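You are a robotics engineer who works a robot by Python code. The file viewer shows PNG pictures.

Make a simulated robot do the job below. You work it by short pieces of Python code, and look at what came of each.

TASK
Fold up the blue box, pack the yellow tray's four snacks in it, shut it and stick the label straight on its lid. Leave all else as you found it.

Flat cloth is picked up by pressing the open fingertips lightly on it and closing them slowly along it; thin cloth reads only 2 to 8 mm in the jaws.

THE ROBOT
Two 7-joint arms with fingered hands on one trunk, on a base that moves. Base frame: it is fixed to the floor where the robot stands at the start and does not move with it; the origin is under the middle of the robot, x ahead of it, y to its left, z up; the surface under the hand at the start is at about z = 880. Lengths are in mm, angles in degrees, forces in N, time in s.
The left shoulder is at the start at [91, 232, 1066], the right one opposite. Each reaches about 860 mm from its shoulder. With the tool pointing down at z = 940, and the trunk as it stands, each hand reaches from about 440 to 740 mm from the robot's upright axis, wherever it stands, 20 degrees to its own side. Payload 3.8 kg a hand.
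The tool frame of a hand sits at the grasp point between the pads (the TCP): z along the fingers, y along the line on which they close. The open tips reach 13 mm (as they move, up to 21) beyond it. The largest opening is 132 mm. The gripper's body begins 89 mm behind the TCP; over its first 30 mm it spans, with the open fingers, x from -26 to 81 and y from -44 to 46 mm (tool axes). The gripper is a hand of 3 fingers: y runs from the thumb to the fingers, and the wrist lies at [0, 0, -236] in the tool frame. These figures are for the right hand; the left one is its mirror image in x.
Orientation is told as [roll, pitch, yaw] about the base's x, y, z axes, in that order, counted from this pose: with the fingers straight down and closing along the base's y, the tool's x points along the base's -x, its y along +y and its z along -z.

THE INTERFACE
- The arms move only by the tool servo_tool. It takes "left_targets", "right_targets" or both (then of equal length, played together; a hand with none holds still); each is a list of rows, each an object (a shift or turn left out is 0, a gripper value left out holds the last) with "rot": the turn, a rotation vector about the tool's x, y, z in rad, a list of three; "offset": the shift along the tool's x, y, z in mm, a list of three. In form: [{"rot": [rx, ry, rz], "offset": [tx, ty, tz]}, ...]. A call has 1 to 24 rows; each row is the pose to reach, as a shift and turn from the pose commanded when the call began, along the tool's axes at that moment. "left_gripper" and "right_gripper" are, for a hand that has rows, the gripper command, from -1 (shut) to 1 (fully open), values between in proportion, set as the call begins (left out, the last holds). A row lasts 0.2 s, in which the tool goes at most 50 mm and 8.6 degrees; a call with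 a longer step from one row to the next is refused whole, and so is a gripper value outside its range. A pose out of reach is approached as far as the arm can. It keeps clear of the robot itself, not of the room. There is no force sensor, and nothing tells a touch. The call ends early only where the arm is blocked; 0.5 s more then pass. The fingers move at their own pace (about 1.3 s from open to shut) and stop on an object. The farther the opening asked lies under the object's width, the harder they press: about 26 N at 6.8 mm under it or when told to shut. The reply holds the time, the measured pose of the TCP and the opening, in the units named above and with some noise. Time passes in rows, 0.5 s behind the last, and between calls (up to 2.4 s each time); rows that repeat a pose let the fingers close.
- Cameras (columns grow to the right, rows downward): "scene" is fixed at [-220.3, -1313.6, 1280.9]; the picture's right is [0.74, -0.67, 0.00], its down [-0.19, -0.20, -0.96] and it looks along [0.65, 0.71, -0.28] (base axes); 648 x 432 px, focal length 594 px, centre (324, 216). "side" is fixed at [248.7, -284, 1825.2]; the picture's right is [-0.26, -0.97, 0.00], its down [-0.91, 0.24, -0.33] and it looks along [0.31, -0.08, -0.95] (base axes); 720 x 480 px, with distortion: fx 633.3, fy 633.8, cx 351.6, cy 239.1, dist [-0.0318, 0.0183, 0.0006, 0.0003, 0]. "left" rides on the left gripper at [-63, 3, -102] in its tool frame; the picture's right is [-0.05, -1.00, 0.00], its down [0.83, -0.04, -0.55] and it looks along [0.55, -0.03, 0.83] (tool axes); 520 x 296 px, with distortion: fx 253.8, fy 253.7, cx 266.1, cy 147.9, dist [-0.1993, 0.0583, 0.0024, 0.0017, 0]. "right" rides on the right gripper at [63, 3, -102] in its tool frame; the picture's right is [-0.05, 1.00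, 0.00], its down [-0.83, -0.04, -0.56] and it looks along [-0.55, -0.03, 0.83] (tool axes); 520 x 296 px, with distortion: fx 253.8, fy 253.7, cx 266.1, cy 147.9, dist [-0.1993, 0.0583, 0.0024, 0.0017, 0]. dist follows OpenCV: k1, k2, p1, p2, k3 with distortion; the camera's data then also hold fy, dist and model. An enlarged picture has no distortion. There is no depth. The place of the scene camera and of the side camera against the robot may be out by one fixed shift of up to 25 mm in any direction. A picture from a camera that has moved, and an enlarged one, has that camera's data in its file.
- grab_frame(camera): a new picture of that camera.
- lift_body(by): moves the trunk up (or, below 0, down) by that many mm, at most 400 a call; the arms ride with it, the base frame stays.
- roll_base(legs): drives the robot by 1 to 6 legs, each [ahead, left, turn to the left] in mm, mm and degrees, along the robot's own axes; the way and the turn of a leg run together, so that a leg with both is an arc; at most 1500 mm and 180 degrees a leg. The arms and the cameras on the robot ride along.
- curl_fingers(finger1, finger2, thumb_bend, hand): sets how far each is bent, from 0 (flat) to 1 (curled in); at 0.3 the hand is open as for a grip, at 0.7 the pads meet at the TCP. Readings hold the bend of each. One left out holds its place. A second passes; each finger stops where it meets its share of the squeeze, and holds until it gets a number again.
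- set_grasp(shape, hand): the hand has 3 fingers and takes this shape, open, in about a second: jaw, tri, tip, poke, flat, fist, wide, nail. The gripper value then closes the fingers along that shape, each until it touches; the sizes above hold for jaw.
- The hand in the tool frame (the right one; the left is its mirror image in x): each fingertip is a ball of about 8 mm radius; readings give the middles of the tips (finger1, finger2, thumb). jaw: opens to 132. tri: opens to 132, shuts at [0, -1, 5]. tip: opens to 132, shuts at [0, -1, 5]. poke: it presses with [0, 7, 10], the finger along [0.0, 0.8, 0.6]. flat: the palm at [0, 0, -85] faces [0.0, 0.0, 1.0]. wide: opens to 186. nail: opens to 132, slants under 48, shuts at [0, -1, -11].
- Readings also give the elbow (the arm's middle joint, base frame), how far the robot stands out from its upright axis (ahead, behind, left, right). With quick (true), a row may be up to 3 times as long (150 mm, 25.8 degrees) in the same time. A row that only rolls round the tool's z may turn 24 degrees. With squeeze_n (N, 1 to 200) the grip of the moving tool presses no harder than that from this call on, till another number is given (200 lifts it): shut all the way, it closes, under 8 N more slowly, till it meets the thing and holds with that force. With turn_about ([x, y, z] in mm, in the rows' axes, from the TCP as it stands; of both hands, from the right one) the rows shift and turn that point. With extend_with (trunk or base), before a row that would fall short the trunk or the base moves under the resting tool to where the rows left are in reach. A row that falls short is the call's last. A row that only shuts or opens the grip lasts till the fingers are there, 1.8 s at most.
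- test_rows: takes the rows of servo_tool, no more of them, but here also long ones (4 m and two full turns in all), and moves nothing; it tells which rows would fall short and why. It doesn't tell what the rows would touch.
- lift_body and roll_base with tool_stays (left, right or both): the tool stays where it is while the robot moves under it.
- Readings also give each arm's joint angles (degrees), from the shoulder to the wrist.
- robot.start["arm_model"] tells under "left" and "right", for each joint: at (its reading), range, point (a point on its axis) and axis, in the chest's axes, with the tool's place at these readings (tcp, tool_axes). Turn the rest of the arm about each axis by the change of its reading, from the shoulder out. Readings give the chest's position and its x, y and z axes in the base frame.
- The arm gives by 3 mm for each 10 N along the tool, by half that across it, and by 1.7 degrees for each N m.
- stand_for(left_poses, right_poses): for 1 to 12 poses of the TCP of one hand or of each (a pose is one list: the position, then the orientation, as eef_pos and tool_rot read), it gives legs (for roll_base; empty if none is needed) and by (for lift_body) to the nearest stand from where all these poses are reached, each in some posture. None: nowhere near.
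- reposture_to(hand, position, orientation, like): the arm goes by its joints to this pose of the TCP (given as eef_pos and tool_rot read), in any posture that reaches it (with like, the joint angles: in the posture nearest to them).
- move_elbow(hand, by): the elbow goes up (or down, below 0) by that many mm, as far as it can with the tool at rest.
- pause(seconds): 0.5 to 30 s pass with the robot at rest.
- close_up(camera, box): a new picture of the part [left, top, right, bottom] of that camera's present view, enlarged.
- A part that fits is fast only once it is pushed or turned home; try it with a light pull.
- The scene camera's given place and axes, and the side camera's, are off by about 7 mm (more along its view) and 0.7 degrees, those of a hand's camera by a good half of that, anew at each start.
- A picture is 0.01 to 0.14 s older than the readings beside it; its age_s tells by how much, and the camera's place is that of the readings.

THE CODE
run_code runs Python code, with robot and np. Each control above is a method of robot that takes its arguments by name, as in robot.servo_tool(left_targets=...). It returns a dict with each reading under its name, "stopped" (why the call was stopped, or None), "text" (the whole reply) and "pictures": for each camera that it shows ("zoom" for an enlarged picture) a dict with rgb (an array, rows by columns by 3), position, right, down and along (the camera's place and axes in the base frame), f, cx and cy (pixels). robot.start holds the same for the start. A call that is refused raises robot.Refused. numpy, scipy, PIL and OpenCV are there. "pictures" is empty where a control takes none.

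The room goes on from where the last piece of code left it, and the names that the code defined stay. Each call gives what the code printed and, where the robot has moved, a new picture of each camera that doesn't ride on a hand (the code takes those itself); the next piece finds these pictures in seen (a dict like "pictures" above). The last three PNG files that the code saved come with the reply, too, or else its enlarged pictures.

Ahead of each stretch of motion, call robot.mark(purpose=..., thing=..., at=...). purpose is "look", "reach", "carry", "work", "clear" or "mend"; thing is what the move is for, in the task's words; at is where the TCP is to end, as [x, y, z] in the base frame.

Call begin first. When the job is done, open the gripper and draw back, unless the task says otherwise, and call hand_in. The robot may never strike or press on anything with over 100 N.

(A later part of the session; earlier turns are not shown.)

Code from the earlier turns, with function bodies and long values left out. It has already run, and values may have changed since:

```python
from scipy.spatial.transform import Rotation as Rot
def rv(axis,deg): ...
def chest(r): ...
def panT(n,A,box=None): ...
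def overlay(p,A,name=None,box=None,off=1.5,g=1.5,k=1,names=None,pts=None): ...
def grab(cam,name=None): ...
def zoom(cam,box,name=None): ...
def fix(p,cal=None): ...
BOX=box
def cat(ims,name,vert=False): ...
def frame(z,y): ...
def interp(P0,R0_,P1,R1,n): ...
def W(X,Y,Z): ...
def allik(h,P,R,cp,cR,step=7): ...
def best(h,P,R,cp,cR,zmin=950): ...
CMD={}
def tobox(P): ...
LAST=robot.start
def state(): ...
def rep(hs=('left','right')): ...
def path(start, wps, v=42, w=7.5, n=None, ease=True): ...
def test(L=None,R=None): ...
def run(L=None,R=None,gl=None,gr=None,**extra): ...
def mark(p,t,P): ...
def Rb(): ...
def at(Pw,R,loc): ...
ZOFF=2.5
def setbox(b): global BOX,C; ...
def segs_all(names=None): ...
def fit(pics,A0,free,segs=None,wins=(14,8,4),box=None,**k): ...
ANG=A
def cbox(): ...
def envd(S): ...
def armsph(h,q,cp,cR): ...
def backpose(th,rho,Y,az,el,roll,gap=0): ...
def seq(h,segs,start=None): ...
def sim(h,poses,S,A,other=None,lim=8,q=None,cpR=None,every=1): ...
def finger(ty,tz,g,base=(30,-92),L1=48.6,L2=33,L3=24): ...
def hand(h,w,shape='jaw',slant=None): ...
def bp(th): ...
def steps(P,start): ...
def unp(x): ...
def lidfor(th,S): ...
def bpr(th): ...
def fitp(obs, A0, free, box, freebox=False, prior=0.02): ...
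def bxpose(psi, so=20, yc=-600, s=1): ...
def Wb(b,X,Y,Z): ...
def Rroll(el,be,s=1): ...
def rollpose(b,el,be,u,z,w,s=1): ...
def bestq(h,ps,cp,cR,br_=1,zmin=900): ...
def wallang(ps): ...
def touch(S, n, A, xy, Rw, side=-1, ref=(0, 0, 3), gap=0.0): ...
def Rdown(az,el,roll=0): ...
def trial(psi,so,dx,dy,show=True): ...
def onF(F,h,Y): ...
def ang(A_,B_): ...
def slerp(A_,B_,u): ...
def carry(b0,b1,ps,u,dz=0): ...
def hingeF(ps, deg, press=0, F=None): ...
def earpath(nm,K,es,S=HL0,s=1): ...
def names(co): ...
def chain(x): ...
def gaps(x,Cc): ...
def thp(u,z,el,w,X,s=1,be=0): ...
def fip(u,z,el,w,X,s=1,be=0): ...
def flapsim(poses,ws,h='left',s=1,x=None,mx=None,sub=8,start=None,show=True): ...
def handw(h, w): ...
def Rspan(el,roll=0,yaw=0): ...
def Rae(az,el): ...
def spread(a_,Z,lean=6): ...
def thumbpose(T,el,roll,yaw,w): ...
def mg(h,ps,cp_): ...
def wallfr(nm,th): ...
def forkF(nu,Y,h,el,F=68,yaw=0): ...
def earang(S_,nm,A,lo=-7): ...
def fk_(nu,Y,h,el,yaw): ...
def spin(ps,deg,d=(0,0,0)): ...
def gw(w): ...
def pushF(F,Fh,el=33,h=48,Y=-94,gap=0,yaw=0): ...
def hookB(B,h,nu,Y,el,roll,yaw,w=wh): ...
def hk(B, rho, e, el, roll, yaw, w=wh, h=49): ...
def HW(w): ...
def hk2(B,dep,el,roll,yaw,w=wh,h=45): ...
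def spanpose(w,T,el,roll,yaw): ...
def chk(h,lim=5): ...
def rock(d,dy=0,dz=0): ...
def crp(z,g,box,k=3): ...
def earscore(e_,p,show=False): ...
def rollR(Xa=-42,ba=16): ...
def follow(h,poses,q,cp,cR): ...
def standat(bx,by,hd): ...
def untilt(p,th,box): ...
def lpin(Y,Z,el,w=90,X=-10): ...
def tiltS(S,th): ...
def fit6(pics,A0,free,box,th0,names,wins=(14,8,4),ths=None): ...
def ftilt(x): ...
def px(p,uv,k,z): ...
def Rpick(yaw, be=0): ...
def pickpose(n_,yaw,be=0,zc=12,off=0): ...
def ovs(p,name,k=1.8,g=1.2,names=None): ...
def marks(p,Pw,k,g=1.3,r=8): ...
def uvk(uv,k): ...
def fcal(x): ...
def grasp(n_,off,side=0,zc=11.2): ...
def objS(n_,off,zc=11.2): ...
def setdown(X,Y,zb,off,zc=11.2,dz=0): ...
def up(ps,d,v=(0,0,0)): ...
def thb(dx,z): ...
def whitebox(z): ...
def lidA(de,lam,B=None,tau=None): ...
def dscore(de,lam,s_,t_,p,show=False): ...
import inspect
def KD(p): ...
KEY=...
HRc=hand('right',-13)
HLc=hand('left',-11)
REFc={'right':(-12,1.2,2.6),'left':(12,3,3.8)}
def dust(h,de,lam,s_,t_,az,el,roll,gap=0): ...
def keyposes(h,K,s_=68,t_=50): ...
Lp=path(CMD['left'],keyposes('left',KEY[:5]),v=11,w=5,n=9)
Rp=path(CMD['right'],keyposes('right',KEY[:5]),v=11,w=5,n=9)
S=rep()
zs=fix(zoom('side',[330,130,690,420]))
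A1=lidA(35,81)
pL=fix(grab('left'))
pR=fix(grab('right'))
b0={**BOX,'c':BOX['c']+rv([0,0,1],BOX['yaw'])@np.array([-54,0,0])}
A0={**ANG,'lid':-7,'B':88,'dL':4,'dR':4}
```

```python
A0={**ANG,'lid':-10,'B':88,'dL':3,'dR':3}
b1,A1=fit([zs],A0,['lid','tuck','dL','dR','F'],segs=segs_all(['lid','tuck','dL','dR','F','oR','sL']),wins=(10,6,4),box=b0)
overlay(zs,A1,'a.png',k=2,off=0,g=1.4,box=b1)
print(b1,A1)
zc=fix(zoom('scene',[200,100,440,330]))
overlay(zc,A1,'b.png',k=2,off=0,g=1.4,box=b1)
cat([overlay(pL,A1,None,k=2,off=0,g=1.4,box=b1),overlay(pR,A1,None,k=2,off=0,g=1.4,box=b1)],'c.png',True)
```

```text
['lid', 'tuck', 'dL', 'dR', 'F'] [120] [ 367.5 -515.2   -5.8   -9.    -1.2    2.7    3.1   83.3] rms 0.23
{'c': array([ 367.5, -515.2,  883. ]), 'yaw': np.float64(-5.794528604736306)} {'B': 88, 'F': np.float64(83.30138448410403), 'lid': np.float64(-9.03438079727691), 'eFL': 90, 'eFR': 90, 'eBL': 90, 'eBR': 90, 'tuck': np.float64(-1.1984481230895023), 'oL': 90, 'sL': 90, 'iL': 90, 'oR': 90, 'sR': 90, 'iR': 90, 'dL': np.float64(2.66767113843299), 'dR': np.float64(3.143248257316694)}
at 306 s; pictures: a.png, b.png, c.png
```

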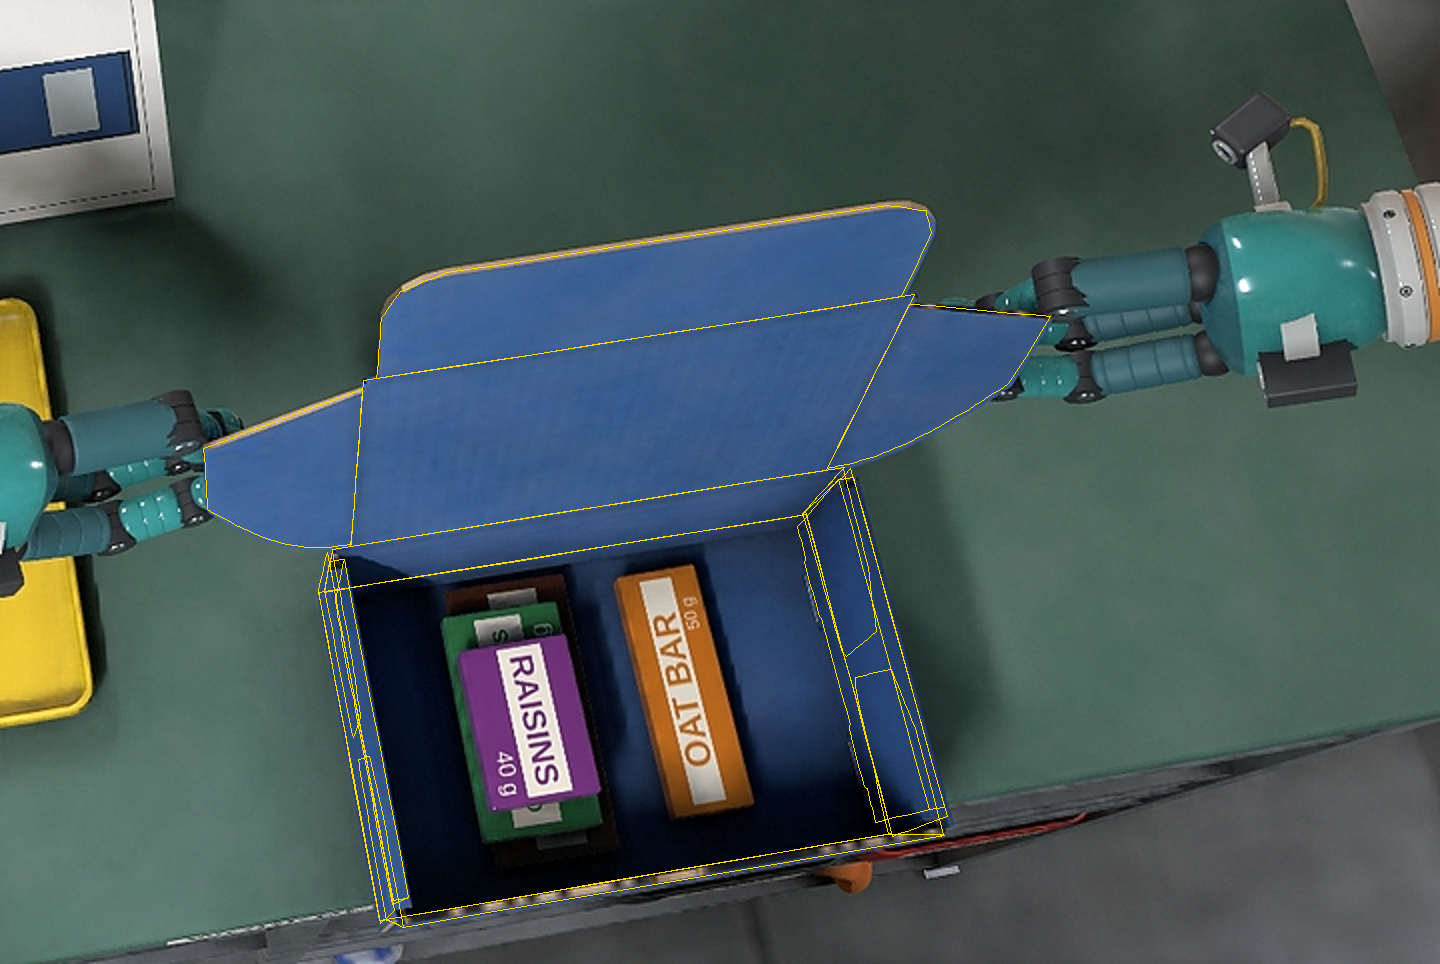

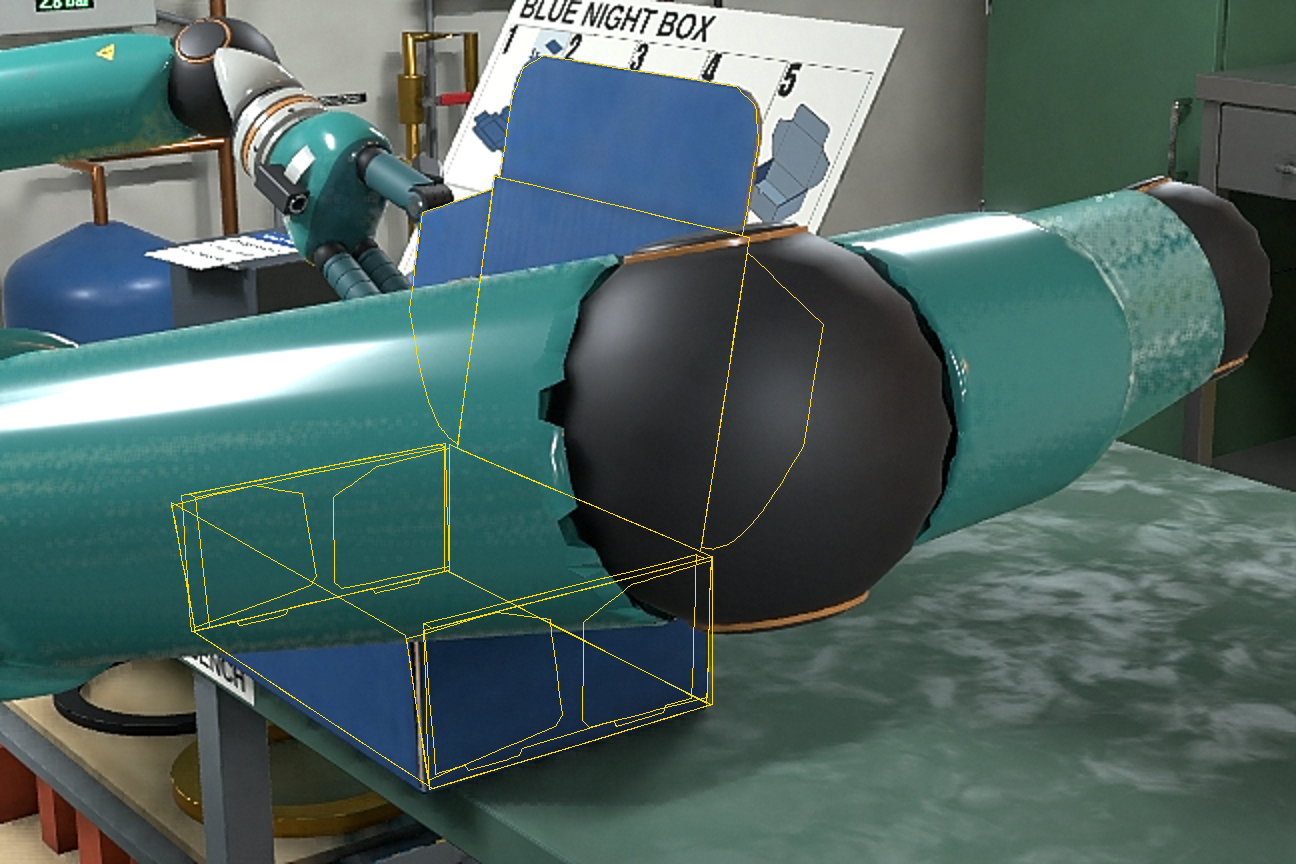

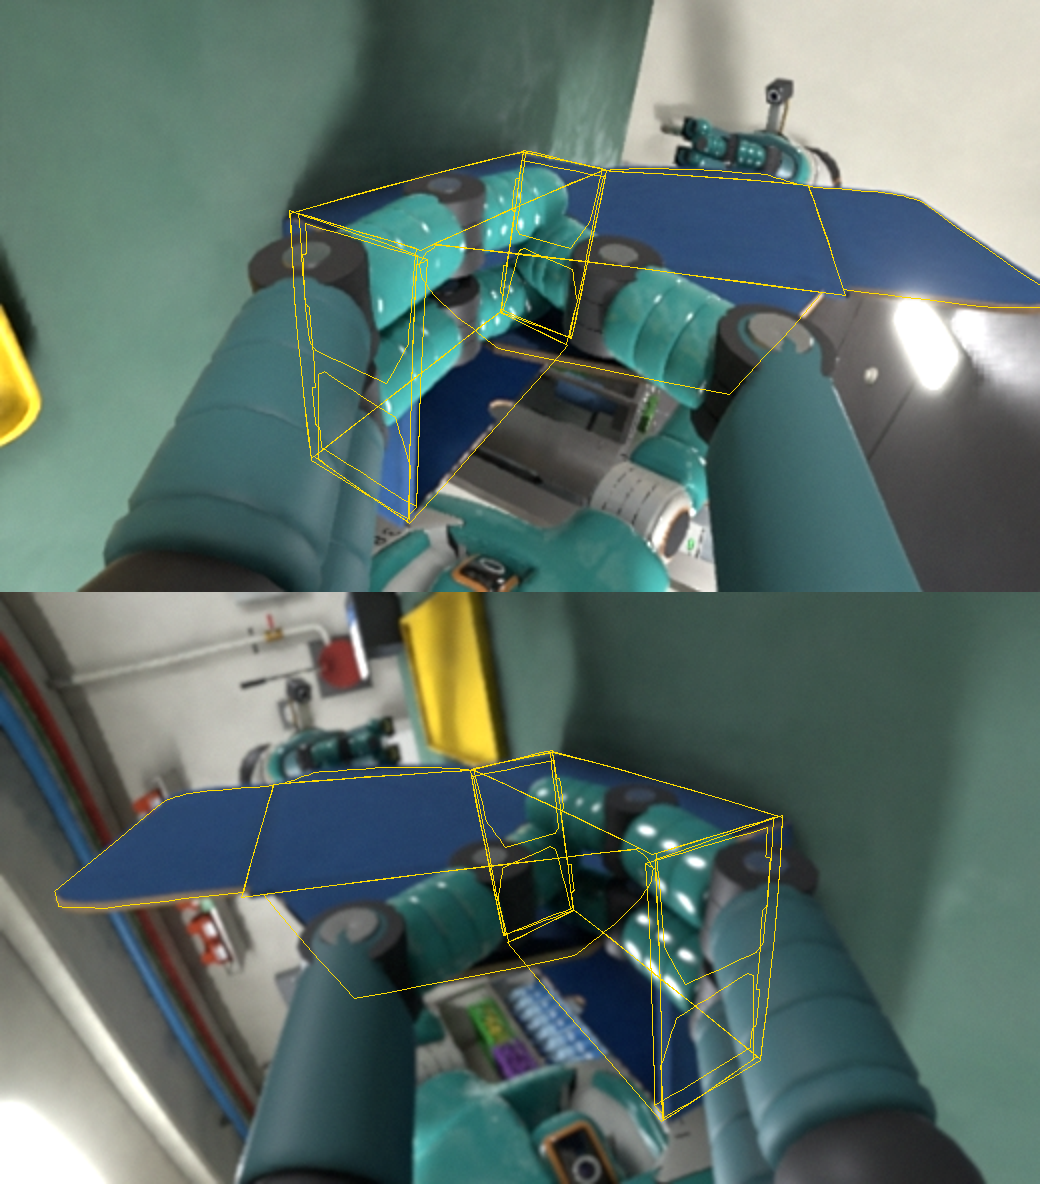

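```python
b2,A2=fit([zs,zc],{**A1,'F':87},['B','lid','tuck','dL','dR'],segs=segs_all(['lid','tuck','dL','dR','oR','sL']),wins=(6,4),box=b1)
setbox(b2);ANG={**ANG,**{k:float(A2[k]) for k in('B','lid','tuck','dL','dR')},'F':86}
print(BOX,ANG,ZOFF)
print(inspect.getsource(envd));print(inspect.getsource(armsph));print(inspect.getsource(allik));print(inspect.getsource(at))
def boxat(dx): return {'c':BOX['c']+Rb()@np.array([dx,0,0])-[0,0,ZOFF],'yaw':BOX['yaw']}
def fp(h,de,lam,dx,phi,s_=106,t_=40,back=0,beta=0,B=None):
    sg=-1 if h=='right' else 1;A_=lidA(de,lam,B=B);R,t=panT('dR' if h=='right' else 'dL',A_,boxat(dx))
    es,et,n=R[:,0],sg*R[:,1],R[:,2];f=np.radians(phi)
    z=-(np.cos(f)*es+np.sin(f)*et);Rw=frame(z,-n)@rv([1,0,0],beta)
    return at(t+R@np.array([145+s_,sg*(105+t_),0])-back*z,Rw,(0,0,4.5))
for phi in(15,30,45):
  for bx,dxe in((-49,120),(-120,60),(-160,60)):
    cp,cR=standat(bx,-440,-0.4);print('phi',phi,'base',bx,'shift',dxe)
    for (de,lam,dx) in((3,101,0),(95,90,dxe*.6),(95,45,dxe)):
        for h in('right','left'):
            ps=fp(h,de,lam,dx,phi);print('  ',h[0],de,lam,ps[0].round(),best(h,*ps,cp,cR,zmin=900))
```

```text
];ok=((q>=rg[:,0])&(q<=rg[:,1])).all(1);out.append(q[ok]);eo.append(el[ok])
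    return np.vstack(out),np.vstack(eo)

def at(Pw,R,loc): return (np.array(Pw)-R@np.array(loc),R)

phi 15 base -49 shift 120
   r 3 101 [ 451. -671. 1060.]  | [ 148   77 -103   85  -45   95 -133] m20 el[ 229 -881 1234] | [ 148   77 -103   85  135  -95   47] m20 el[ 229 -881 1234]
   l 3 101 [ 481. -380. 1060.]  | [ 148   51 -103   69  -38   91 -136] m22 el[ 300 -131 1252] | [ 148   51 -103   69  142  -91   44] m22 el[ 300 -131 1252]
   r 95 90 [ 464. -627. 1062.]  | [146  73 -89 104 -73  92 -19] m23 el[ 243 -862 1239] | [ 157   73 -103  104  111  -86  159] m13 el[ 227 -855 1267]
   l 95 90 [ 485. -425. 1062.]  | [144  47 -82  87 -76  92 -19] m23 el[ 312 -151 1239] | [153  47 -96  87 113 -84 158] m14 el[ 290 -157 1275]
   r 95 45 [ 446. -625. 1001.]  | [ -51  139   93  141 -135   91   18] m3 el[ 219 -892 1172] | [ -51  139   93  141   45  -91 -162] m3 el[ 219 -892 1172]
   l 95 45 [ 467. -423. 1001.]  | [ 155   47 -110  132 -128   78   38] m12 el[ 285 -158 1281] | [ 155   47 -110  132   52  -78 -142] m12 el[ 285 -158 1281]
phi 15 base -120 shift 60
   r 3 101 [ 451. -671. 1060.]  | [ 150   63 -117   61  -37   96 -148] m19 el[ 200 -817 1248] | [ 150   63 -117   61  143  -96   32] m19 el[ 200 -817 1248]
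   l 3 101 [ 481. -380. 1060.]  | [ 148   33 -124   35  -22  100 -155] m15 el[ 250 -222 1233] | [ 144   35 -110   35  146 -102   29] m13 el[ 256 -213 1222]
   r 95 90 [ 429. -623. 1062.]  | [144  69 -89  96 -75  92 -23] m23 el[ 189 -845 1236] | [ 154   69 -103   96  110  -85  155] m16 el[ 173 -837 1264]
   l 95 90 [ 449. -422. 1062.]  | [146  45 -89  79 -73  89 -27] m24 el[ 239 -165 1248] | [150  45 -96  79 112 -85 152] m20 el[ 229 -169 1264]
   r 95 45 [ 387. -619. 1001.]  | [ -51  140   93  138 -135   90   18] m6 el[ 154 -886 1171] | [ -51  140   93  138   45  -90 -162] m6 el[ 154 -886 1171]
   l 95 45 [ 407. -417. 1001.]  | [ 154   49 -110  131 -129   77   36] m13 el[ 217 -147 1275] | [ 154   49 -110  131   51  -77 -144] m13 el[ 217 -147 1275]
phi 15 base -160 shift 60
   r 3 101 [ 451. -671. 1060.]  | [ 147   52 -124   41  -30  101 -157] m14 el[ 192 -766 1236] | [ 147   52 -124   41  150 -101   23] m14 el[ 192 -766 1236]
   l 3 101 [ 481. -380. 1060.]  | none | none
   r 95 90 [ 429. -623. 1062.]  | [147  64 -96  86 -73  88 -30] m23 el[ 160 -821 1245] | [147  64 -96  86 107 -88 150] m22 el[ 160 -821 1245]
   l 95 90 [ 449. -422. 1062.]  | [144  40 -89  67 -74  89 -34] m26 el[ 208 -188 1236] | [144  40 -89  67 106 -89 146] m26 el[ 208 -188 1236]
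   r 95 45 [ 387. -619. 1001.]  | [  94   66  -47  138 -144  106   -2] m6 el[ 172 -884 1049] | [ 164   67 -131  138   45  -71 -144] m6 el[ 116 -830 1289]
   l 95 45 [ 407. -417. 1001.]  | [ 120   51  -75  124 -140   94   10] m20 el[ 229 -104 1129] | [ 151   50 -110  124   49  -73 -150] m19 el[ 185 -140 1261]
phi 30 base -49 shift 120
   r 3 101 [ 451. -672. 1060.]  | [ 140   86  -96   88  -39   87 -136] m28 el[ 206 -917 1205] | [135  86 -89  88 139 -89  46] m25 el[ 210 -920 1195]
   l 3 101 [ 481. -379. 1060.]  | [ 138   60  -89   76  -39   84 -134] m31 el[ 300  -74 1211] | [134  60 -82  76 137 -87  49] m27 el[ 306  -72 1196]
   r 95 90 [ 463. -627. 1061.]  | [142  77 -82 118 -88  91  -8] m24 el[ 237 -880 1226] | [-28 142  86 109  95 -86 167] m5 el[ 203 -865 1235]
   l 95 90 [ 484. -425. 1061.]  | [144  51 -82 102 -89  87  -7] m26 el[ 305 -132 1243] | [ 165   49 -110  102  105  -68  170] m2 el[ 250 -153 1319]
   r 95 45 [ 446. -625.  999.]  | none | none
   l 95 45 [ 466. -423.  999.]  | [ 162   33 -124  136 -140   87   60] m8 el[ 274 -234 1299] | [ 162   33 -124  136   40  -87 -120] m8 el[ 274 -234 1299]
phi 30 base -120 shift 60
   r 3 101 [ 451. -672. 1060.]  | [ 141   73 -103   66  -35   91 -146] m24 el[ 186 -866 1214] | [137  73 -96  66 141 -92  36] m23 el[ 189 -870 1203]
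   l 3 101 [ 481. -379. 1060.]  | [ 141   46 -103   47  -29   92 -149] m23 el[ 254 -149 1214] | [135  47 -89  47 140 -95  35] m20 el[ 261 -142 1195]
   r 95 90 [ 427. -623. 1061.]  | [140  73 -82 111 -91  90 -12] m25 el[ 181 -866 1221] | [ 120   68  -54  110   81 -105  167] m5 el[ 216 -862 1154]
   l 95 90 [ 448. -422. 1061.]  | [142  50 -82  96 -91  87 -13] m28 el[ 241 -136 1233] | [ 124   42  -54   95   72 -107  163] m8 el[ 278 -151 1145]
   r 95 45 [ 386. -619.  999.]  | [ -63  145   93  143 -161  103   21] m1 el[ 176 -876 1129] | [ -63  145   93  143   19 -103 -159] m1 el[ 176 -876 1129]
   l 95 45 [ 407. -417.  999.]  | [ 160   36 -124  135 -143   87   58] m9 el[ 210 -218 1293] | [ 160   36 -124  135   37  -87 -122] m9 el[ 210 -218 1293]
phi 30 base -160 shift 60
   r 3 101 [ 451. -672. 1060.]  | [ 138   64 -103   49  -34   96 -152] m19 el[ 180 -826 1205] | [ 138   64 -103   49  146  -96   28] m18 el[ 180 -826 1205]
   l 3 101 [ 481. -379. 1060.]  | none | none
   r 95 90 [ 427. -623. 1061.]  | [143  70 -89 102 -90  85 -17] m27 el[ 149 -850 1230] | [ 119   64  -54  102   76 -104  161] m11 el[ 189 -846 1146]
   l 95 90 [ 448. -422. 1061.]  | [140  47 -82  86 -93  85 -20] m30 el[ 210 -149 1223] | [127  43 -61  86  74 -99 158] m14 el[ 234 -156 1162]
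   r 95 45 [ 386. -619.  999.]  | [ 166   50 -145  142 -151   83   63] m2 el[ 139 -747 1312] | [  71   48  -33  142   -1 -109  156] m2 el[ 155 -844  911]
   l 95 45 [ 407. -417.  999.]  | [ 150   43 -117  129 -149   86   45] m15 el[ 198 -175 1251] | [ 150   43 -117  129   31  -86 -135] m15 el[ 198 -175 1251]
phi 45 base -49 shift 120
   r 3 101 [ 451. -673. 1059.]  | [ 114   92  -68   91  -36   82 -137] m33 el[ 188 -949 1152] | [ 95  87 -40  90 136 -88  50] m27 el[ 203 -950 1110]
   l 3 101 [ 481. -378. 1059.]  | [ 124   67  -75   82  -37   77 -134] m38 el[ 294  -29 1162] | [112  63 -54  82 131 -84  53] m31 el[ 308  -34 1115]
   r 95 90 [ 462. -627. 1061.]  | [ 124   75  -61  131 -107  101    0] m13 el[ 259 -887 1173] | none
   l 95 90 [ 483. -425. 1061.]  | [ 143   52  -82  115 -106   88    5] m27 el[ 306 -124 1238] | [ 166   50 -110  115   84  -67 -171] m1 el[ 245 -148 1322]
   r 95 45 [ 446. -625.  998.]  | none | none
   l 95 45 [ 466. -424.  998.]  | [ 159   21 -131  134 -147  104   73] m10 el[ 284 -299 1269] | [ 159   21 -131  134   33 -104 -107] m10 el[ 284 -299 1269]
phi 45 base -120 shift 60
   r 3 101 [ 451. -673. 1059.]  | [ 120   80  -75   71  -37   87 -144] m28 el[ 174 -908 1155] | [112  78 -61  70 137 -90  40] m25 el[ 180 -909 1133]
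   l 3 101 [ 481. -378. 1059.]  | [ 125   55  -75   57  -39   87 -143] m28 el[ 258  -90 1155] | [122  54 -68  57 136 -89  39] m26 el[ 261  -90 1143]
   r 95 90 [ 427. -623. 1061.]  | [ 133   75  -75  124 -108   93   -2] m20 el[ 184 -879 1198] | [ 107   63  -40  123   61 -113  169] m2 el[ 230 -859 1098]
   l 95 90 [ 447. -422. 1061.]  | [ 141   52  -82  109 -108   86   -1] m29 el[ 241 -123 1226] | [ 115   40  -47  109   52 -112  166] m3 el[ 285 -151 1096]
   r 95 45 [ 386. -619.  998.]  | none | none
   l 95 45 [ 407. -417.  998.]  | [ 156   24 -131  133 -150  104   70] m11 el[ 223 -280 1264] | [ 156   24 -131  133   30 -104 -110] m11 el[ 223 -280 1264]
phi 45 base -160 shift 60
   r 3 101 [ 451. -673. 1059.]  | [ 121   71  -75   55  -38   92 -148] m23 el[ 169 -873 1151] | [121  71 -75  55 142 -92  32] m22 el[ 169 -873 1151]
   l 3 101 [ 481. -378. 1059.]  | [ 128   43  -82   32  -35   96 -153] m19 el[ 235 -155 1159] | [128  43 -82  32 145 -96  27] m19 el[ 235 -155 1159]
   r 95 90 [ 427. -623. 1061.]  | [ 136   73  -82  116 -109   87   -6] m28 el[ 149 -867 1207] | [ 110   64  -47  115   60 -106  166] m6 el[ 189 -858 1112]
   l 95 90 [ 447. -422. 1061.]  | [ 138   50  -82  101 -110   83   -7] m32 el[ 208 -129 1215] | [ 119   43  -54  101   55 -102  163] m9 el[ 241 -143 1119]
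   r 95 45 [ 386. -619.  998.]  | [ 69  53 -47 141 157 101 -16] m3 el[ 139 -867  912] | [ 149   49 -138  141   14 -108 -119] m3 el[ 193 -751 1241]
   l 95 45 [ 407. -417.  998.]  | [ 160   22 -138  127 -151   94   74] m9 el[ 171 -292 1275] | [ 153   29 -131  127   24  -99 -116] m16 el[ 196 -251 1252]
at 306 s; pictures: none, as the robot has not moved
```

```python
print(BOX,{k:round(v,1) for k,v in ANG.items() if k in('B','lid','tuck','dL','dR')})
PHI={'left':30,'right':22};SP={'left':(106,40),'right':(107,39)}
def fq(h,de,lam,dx=0,back=0,dz=0,B=None,beta=0):
    ps=fp(h,de,lam,dx,PHI[h],*SP[h],back=back,B=B,beta=beta);return up(ps,dz)
RG={}
for h in('right','left'):
    sg=-1 if h=='right' else 1
    tgt=fq(h,1,103,back=0);pr=fq(h,1,103,back=38)
    P0,R0_=CMD[h];mid=interp(P0,R0_,*pr,10)
    wps=[(W(122,sg*178,146),mid[1][1]),(W(124,sg*203,185),mid[5][1]),(W(112,sg*186,218),mid[8][1]),pr,tgt]
    RG[h]=path(CMD[h],wps,v=30,w=8.0,n=19)
    print(h,np.degrees(Rot.from_matrix(R0_.T@pr[1]).as_rotvec()),tobox(pr[0]),tobox(tgt[0]))
    ws=[-12,0,14,28]+[36]*15
    sim(h,RG[h],[hand(h,w) for w in ws],{**ANG,'B':87,'lid':-10},lim=12,every=3)
test(RG['left'],RG['right'])
```

```text
{'c': array([ 370.1, -515.5,  883. ]), 'yaw': -5.81576382875114} {'B': 90.0, 'lid': -11.0, 'tuck': -1.2, 'dL': 2.7, 'dR': 3.2}
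right [-22.7 -44.2 -83. ] [ 110.  -159.9  215.3] [ 102.3 -145.7  180.9]
r 0 [ 107. -159.  139.] [ 99 103 -71 100 -16  58 -78]  dR:f2 -3.9, dR:fing -4.4
r 1 [ 112. -166.  142.] [ 98 101 -69  95 -18  64 -81]  dR:f2 3.2, dR:thumb 0.8
r 2 [ 118. -173.  144.] [ 98  98 -66  91 -21  70 -84]  dR:th 11.5, dR:thumb 4.0
r 3 [ 122. -179.  147.] [ 98  95 -64  86 -23  75 -87]  dR:th 10.9, dR:thumb 5.4
r 4 [ 122. -183.  153.] [ 99  93 -62  83 -26  81 -90]  dR:th 6.1, dR:thumb 3.6
r 5 [ 123. -187.  159.] [101  91 -61  80 -29  85 -93]  dR:th 3.5, dR:thumb 2.6
r 6 [ 123. -190.  165.] [103  89 -60  77 -32  90 -97]  dR:th 3.0, dR:thumb 3.9
r 7 [ 123. -194.  171.] [ 105   87  -61   74  -34   94 -101]  dR:th 3.8, dR:thumb 8.1
r 8 [ 124. -198.  177.] [ 108   86  -61   71  -36   98 -105]  dR:th 7.9
r 9 [ 124. -202.  183.] [ 111   84  -63   69  -39  102 -109]  
r 12 [ 117. -194.  203.] [ 121   81  -68   68  -44  107 -121]  
r 15 [ 111. -173.  217.] [ 128   78  -71   72  -49  109 -131]  
r 18 [ 102. -146.  181.] [ 124   78  -70   81  -51  102 -130]  
left [-16.7  37.8  83.6] [109.1 166.2 211.8] [102.  147.2 179.6]
l 0 [107. 159. 141.] [ 97  74 -54  96 -40  55 -56]  dL:f2 -4.6, dL:fing -5.2
l 1 [112. 166. 143.] [ 98  72 -53  92 -40  61 -62]  dL:f2 2.6, dL:thumb 0.1
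l 2 [118. 173. 145.] [ 99  70 -52  87 -40  67 -67]  dL:th 11.0, dL:thumb 3.4
l 3 [122. 179. 148.] [100  68 -52  82 -40  72 -73]  dL:th 10.4, dL:thumb 5.1
l 4 [122. 183. 154.] [102  67 -53  79 -41  76 -78]  dL:th 5.6, dL:thumb 3.2
l 5 [123. 187. 160.] [105  65 -54  76 -41  80 -83]  dL:th 3.2, dL:thumb 2.5
l 6 [123. 191. 166.] [107  64 -55  73 -41  84 -88]  dL:th 3.0, dL:thumb 4.3
l 7 [123. 194. 172.] [110  63 -56  70 -42  88 -93]  dL:th 3.9, dL:thumb 8.9
l 8 [124. 198. 178.] [113  62 -58  67 -42  91 -99]  dL:th 8.4
l 9 [124. 202. 184.] [ 115   61  -60   65  -43   94 -104]  
l 12 [117. 193. 204.] [ 123   58  -64   62  -45   99 -117]  
l 15 [110. 175. 215.] [ 128   55  -66   62  -49  102 -129]  
l 18 [102. 147. 180.] [ 124   55  -65   70  -52   96 -128]  
19 rows: every row is in reach
left fingertips at the last pose, as now bent (base frame): [[488.0, -392.0, 1061.0], [488.0, -371.0, 1049.0], [483.0, -381.0, 1057.0]]
right fingertips at the last pose, as now bent (base frame): [[461.0, -659.0, 1060.0], [456.0, -680.0, 1052.0], [455.0, -670.0, 1059.0]]
at 306 s; pictures: scene, side
```

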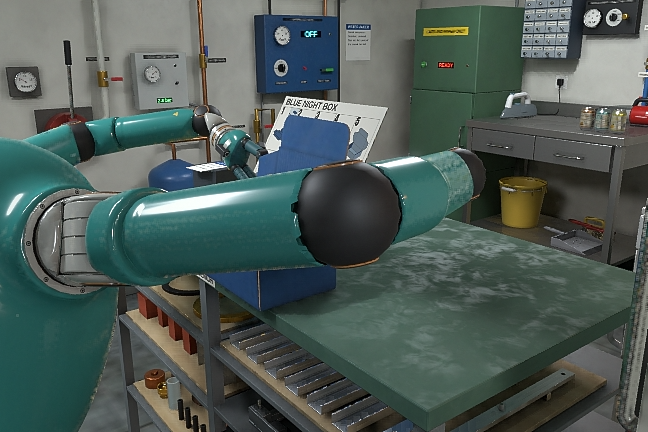

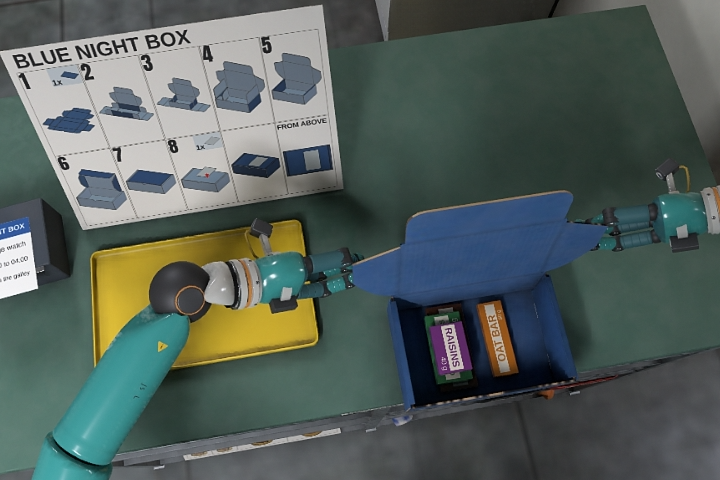

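```python
RG={}
for h in('right','left'):
    sg=-1 if h=='right' else 1
    tgt=fq(h,1,103,back=0,B=88);pr=fq(h,1,103,back=36,B=88)
    P0,R0_=CMD[h];mid=interp(P0,R0_,*pr,10)
    wps=[(W(124,sg*192,146),mid[1][1]),(W(122,sg*212,186),mid[5][1]),(W(112,sg*190,216),mid[8][1]),pr,tgt]
    RG[h]=path(CMD[h],wps,v=30,w=8.2,n=17)
    ws=[-12,0,14,28]+[36]*15
    sim(h,RG[h],[hand(h,w) for w in ws],{**ANG,'B':88,'lid':-11,'dL':1,'dR':1},lim=9,every=30)
    print([round(np.degrees(Rot.from_matrix(a[1].T@b[1]).magnitude()),1) for a,b in zip([CMD[h]]+RG[h][:-1],RG[h])])
mark('mend','dust flaps of the blue box (box slid; pinch them instead)',RG['right'][-1][0])
r=run(L=RG['left'],R=RG['right'],gl=36,gr=36,squeeze_n=200)
S=rep()
zs=fix(zoom('side',[330,130,690,420]))
b1,A1=fit([zs],{**ANG,'B':88},['B','lid','tuck','dL','dR'],segs=segs_all(['lid','tuck','dL','dR','oR','sL']),wins=(10,6,4))
overlay(zs,A1,'a.png',k=2,off=0,g=1.4,box=b1,pts=np.vstack([S['left_w'],S['right_w']]))
pL=fix(grab('left'));pR=fix(grab('right'))
cat([overlay(pL,A1,None,k=2,off=0,g=1.4,box=b1),overlay(pR,A1,None,k=2,off=0,g=1.4,box=b1)],'b.png',True)
```

```text
r 0 [ 107. -162.  140.] [ 99 103 -71 100 -16  59 -78]  dR:f2 -3.9, dR:fing -4.6
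r 1 [ 114. -174.  142.] [ 98 100 -68  93 -18  66 -83]  dR:f2 6.3, dR:thumb 5.1
r 16 [ 101. -146.  181.] [ 124   79  -70   82  -51  102 -130]  
[np.float64(3.3), np.float64(6.7), np.float64(6.7), np.float64(6.7), np.float64(6.7), np.float64(6.7), np.float64(6.7), np.float64(6.7), np.float64(6.7), np.float64(6.7), np.float64(6.7), np.float64(6.7), np.float64(6.7), np.float64(6.7), np.float64(6.7), np.float64(0.2), np.float64(0.0)]
l 0 [108. 161. 141.] [ 97  74 -54  96 -39  56 -56]  dL:f2 -4.1, dL:fing -4.9
l 1 [114. 174. 143.] [ 97  72 -53  90 -39  63 -63]  dL:f2 6.1, dL:thumb 4.9
l 16 [100. 147. 180.] [ 124   55  -65   71  -52   96 -128]  
[np.float64(3.2), np.float64(6.4), np.float64(6.4), np.float64(6.4), np.float64(6.4), np.float64(6.4), np.float64(6.4), np.float64(6.4), np.float64(6.4), np.float64(6.4), np.float64(6.4), np.float64(6.4), np.float64(6.4), np.float64(6.4), np.float64(6.3), np.float64(0.0), np.float64(0.0)]
NOTE ["left joints allow a turn about the tool's z of: [50.0, -330.0]", "right joints allow a turn about the tool's z of: [320.0, -50.0]"]
t 310.2 stopped None base [-49.1, -434.7, -0.4] chest [-12.1, -434.4, 1067.5]
left tcp [ 484.1 -379.7 1059.9] rpy [-14.9 -29.1 -87.4] lag [-0.9 -0.5  1.2] rotlag [-0.2 -0.   0.1] w 36.3 jaw [0.59, 0.59, 0.59]
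   q [ 118.   52.  -53.   71.  -59.  101. -124.] elbow [334.4, -88.8, 1130.3] tips [[-12.3, 26.0, 4.9], [11.8, 25.8, 5.7], [0.6, -27.0, 3.8]] 
   tips in box [[125.6, 134.0, 176.9], [122.2, 154.4, 164.6], [72.5, 144.8, 183.5]]
right tcp [ 454.8 -670.8 1058.6] rpy [ -14.2   21.2 -102.1] lag [-0.9 -0.2 -1.3] rotlag [ 0.1  0.2 -0. ] w 37.3 jaw [0.59, 0.59, 0.59]
   q [ 120.   78.  -65.   82.  -52.  104. -129.] elbow [251.8, -897.4, 1162.7] tips [[11.7, 26.4, 4.6], [-12.5, 26.3, 5.1], [-0.2, -26.9, 5.0]] 
   tips in box [[125.9, -133.8, 173.6], [123.2, -156.1, 164.5], [72.7, -143.8, 181.2]]
['B', 'lid', 'tuck', 'dL', 'dR'] [107] [ 371.4 -516.1   -5.8   71.3   15.7  -11.4    6.     6.2] rms 1.23
at 310 s; pictures: scene, side, a.png, b.png
```

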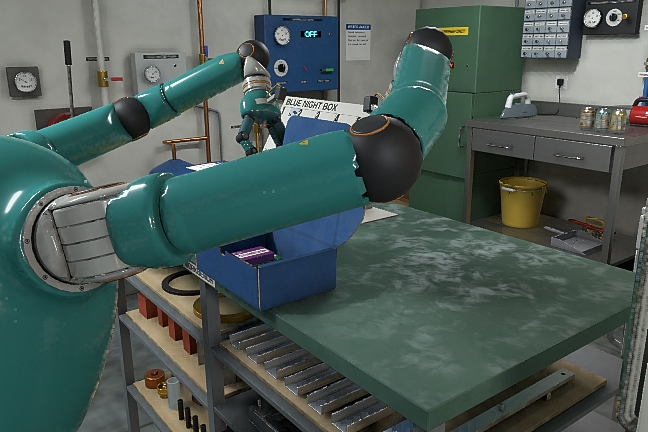

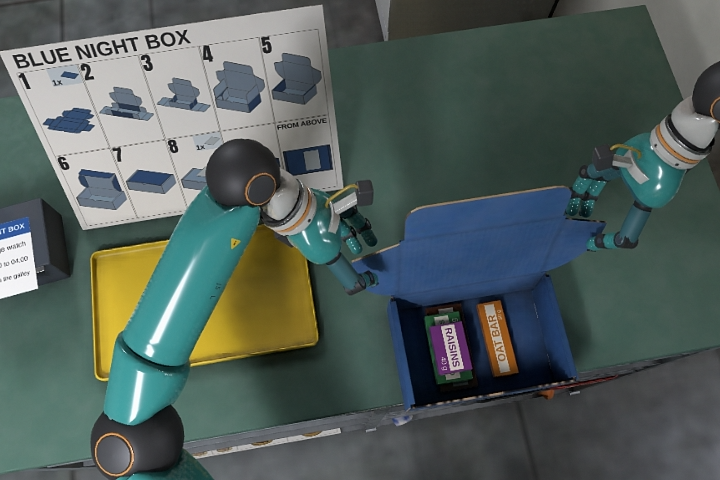

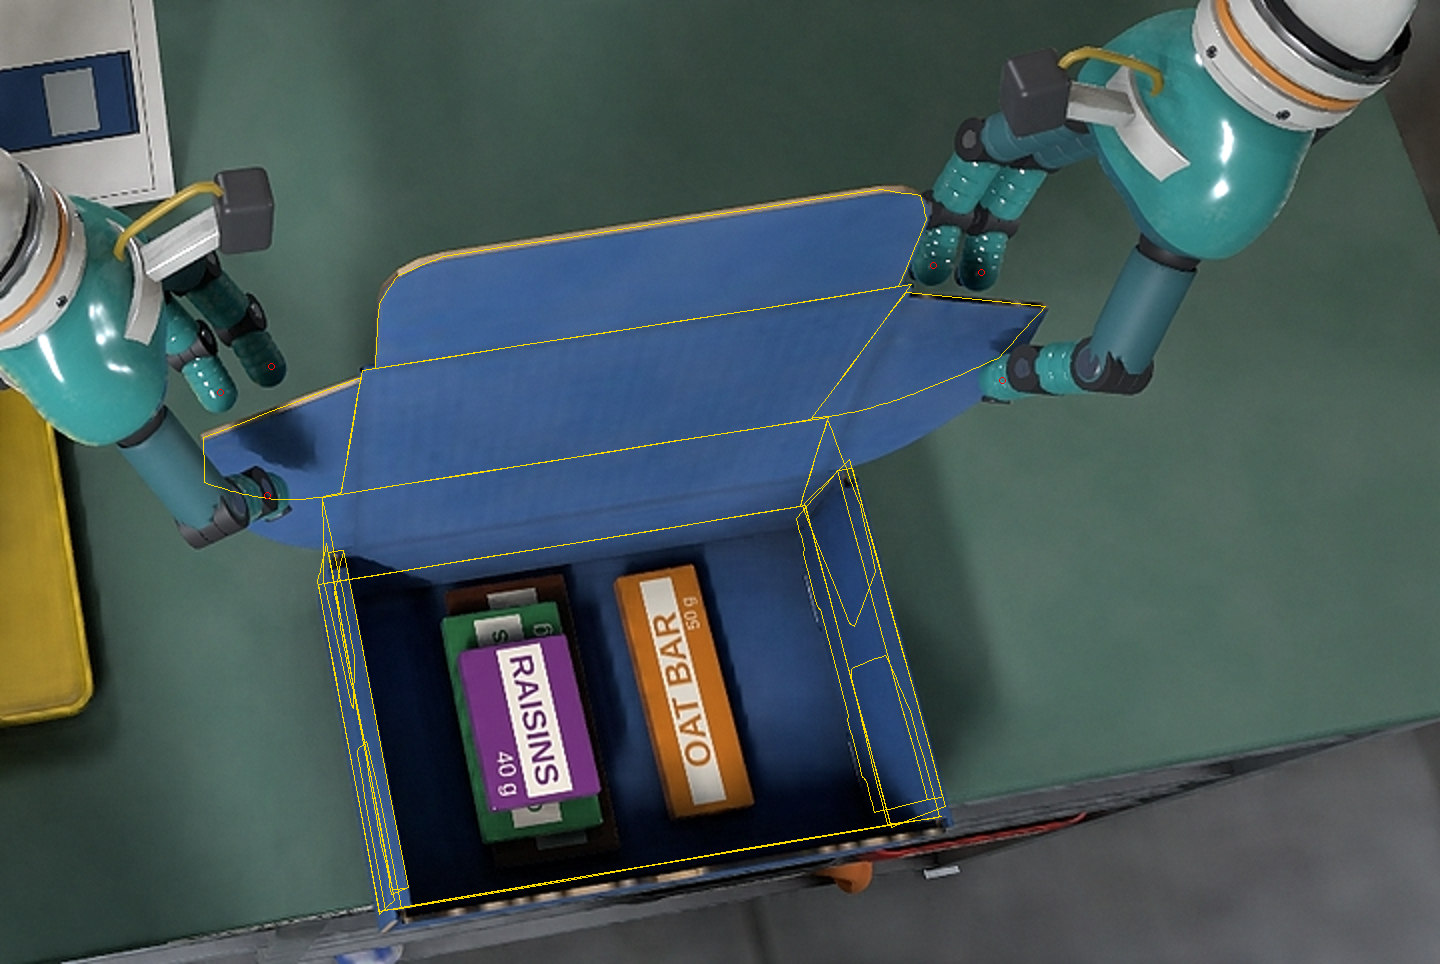

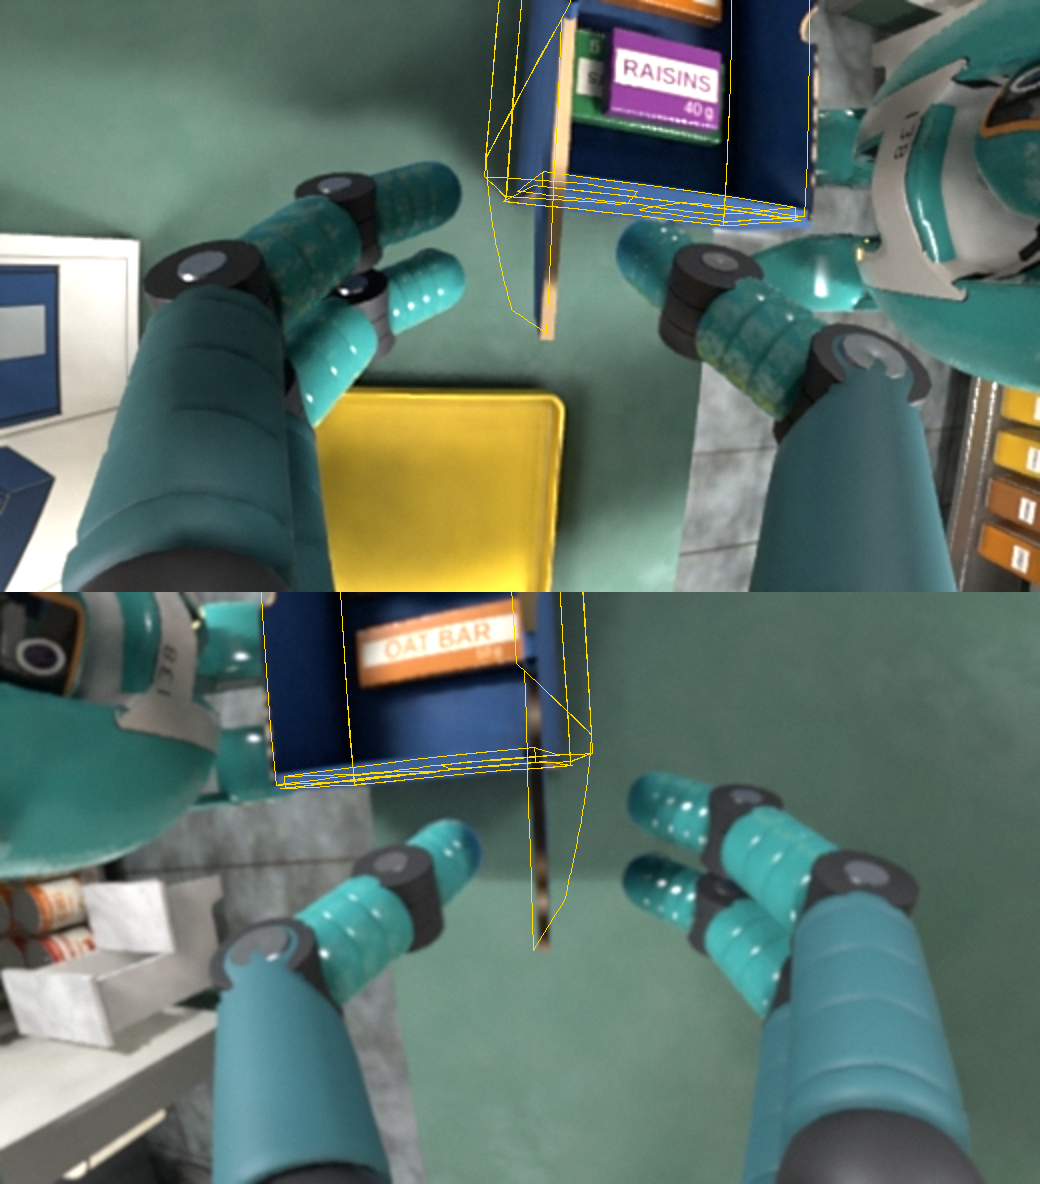

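```python
b1,A1=fit([zs],{**ANG,'B':88.5,'lid':-11.5,'dL':2,'dR':2},['lid','tuck','dL','dR'],segs=segs_all(['lid','tuck','dL','dR','oR','sL']),wins=(6,4,3),box={'c':np.array([368.6,-515.4,883]),'yaw':-5.8})
print(b1)
o1=overlay(zs,A1,None,k=1.5,off=0,g=1.4,box=b1)
cat([overlay(pL,A1,None,k=1.5,off=0,g=1.4,box=b1),overlay(pR,A1,None,k=1.5,off=0,g=1.4,box=b1)],'b.png');o1.save('a.png')
setbox(b1);ANG={**ANG,**{k:float(A1[k]) for k in('B','lid','tuck','dL','dR')}}
S=state()
for h,n_ in(('left','dL'),('right','dR')):
    R_,t_=panT(n_,ANG,cbox());print(h,((S[h+'_w']-t_)@R_-[145,105 if h=='left' else -105,0]).round(1).tolist())
```

```text
['lid', 'tuck', 'dL', 'dR'] [97] [ 367.2 -515.5   -5.8  -11.9   -0.4    2.1    1.5] rms 0.63
{'c': array([ 367.2, -515.5,  883. ]), 'yaw': np.float64(-5.846723315915174)}
left [[113.8, 28.3, -27.9], [101.0, 48.7, -28.2], [107.8, 41.0, 24.8]]
right [[110.7, -27.7, -28.8], [101.2, -50.0, -28.9], [105.7, -39.1, 24.4]]
at 310 s; pictures: b.png, a.png
```

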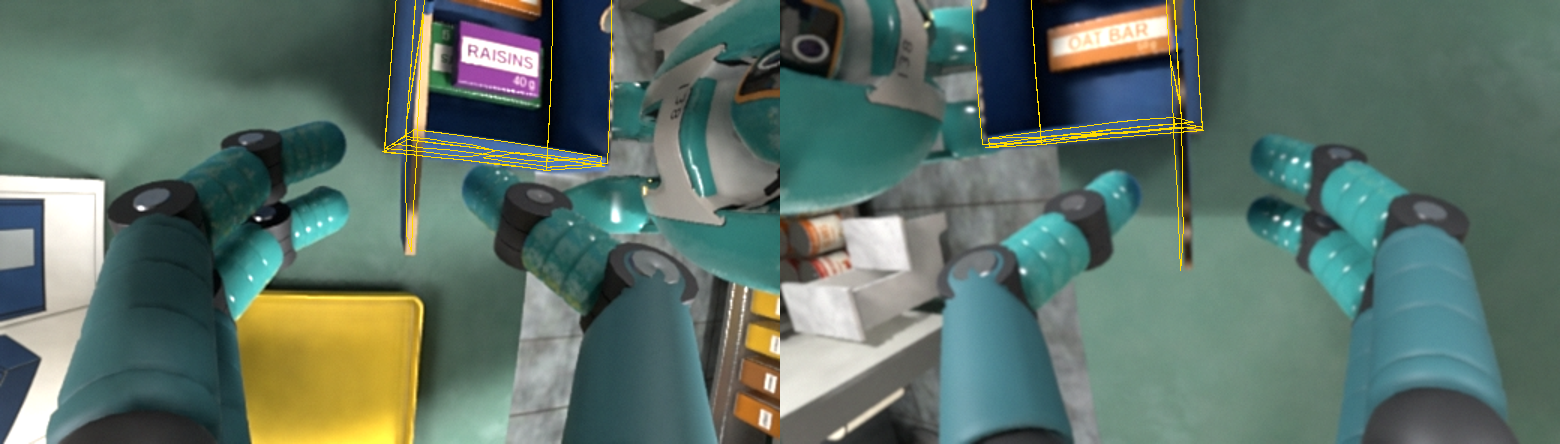

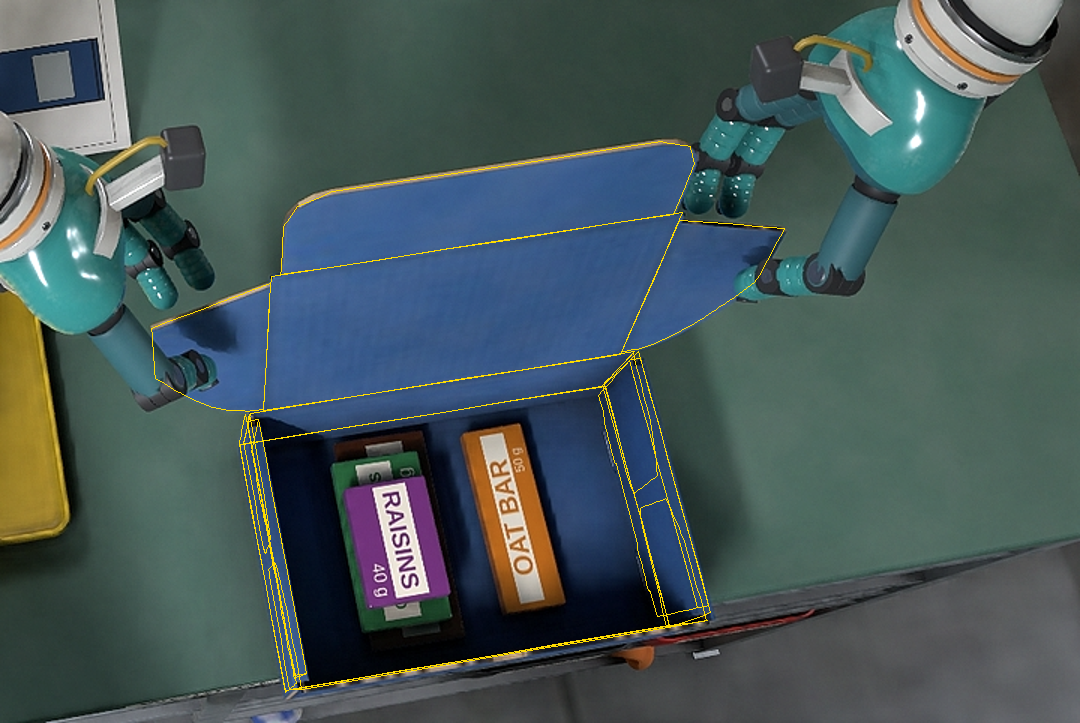

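```python
def fold(h,de):
    u=(de-2)/94.
    return fq(h,de,103.4-7*u,dx=58*u,dz=2.5*min(1,u*4),B=88.5)
DS=[5,11,18,25,32,38,42]
FL={h:[fold(h,d) for d in DS] for h in('left','right')}
D2=[46,53,60,67,74,81,88,93,96]
for h in('left','right'):
    print(h,(fold(h,2)[0]-CMD[h][0]).round(1))
    cp,cR=chest(LAST)
    for d,(q,e,el) in list(zip(DS+D2,follow(h,[fold(h,d) for d in DS+D2],np.array(LAST[h+'_joint angles'],float),cp,cR)))[::3]: print(d,fold(h,d)[0].round(),q.round().astype(int),round(e,1))
test([fold('left',d) for d in DS+D2],[fold('right',d) for d in DS+D2])
mark('work','dust flaps of the blue box lid',FL['right'][-1][0])
r=run(L=[CMD['left']],R=[CMD['right']],gl=0,gr=0)
S=rep()
```

```text
left [-3.4 -0.   0. ]
5 [ 481. -379. 1060.] [ 120   55  -59   74  -57   97 -121] 0.0
25 [ 476. -383. 1065.] [126  61 -66  87 -60  86 -98] 0.0
42 [ 473. -389. 1067.] [130  62 -68  95 -67  82 -76] 0.0
60 [ 472. -399. 1068.] [134  60 -70  99 -76  83 -52] 0.0
81 [ 476. -414. 1068.] [139  54 -75  99 -82  88 -27] 0.0
96 [ 481. -426. 1068.] [143  47 -79  94 -84  92 -12] 0.0
right [-3.6  0.   0. ]
5 [ 451. -670. 1061.] [ 122   79  -67   84  -52  102 -125] 0.0
25 [ 448. -666. 1066.] [ 126   84  -70   93  -56   95 -102] 0.0
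42 [ 447. -660. 1068.] [128  84 -70  99 -62  93 -81] 0.0
60 [ 448. -650. 1069.] [131  83 -71 104 -68  93 -59] 0.0
81 [ 455. -636. 1069.] [135  78 -74 105 -74  96 -33] 0.0
96 [ 462. -626. 1069.] [139  73 -79 104 -77  98 -17] 0.0
16 rows: every row is in reach
left fingertips at the last pose, as now bent (base frame): [[495.0, -400.0, 1068.0], [473.0, -400.0, 1059.0], [483.0, -453.0, 1064.0]]
right fingertips at the last pose, as now bent (base frame): [[470.0, -655.0, 1068.0], [447.0, -650.0, 1061.0], [469.0, -600.0, 1065.0]]
NOTE ["left joints allow a turn about the tool's z of: [50.0, -330.0]", "right joints allow a turn about the tool's z of: [320.0, -50.0]"]
t 312.7 stopped None base [-49.1, -434.8, -0.4] chest [-11.9, -434.4, 1067.5]
left tcp [ 484.2 -380.  1059.6] rpy [-14.9 -29.1 -87.4] lag [-0.8 -0.8  0.9] rotlag [-0.2 -0.   0.1] w 0.1 jaw [0.71, 0.71, 0.7]
   q [ 118.   52.  -53.   71.  -59.  101. -124.] elbow [334.4, -88.8, 1130.3] tips [[-11.6, 5.5, 4.8], [11.6, 4.6, 4.5], [0.3, -8.7, 3.1]] 
   tips in box [[108.5, 134.3, 181.0], [104.7, 154.5, 170.1], [93.5, 145.2, 179.8]]
right tcp [ 455.  -670.5 1058.6] rpy [ -14.2   21.2 -102.3] lag [-0.7  0.1 -1.3] rotlag [ 0.1  0.2 -0.2] w 0.6 jaw [0.71, 0.71, 0.69]
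   q [ 121.   78.  -65.   82.  -52.  104. -129.] elbow [251.8, -897.4, 1162.7] tips [[12.4, 4.3, 5.8], [-12.0, 4.5, 5.9], [0.5, -8.5, 3.5]] 
   tips in box [[107.4, -131.7, 177.9], [105.0, -154.3, 168.9], [94.2, -143.3, 178.6]]
at 313 s; pictures: scene, side
```

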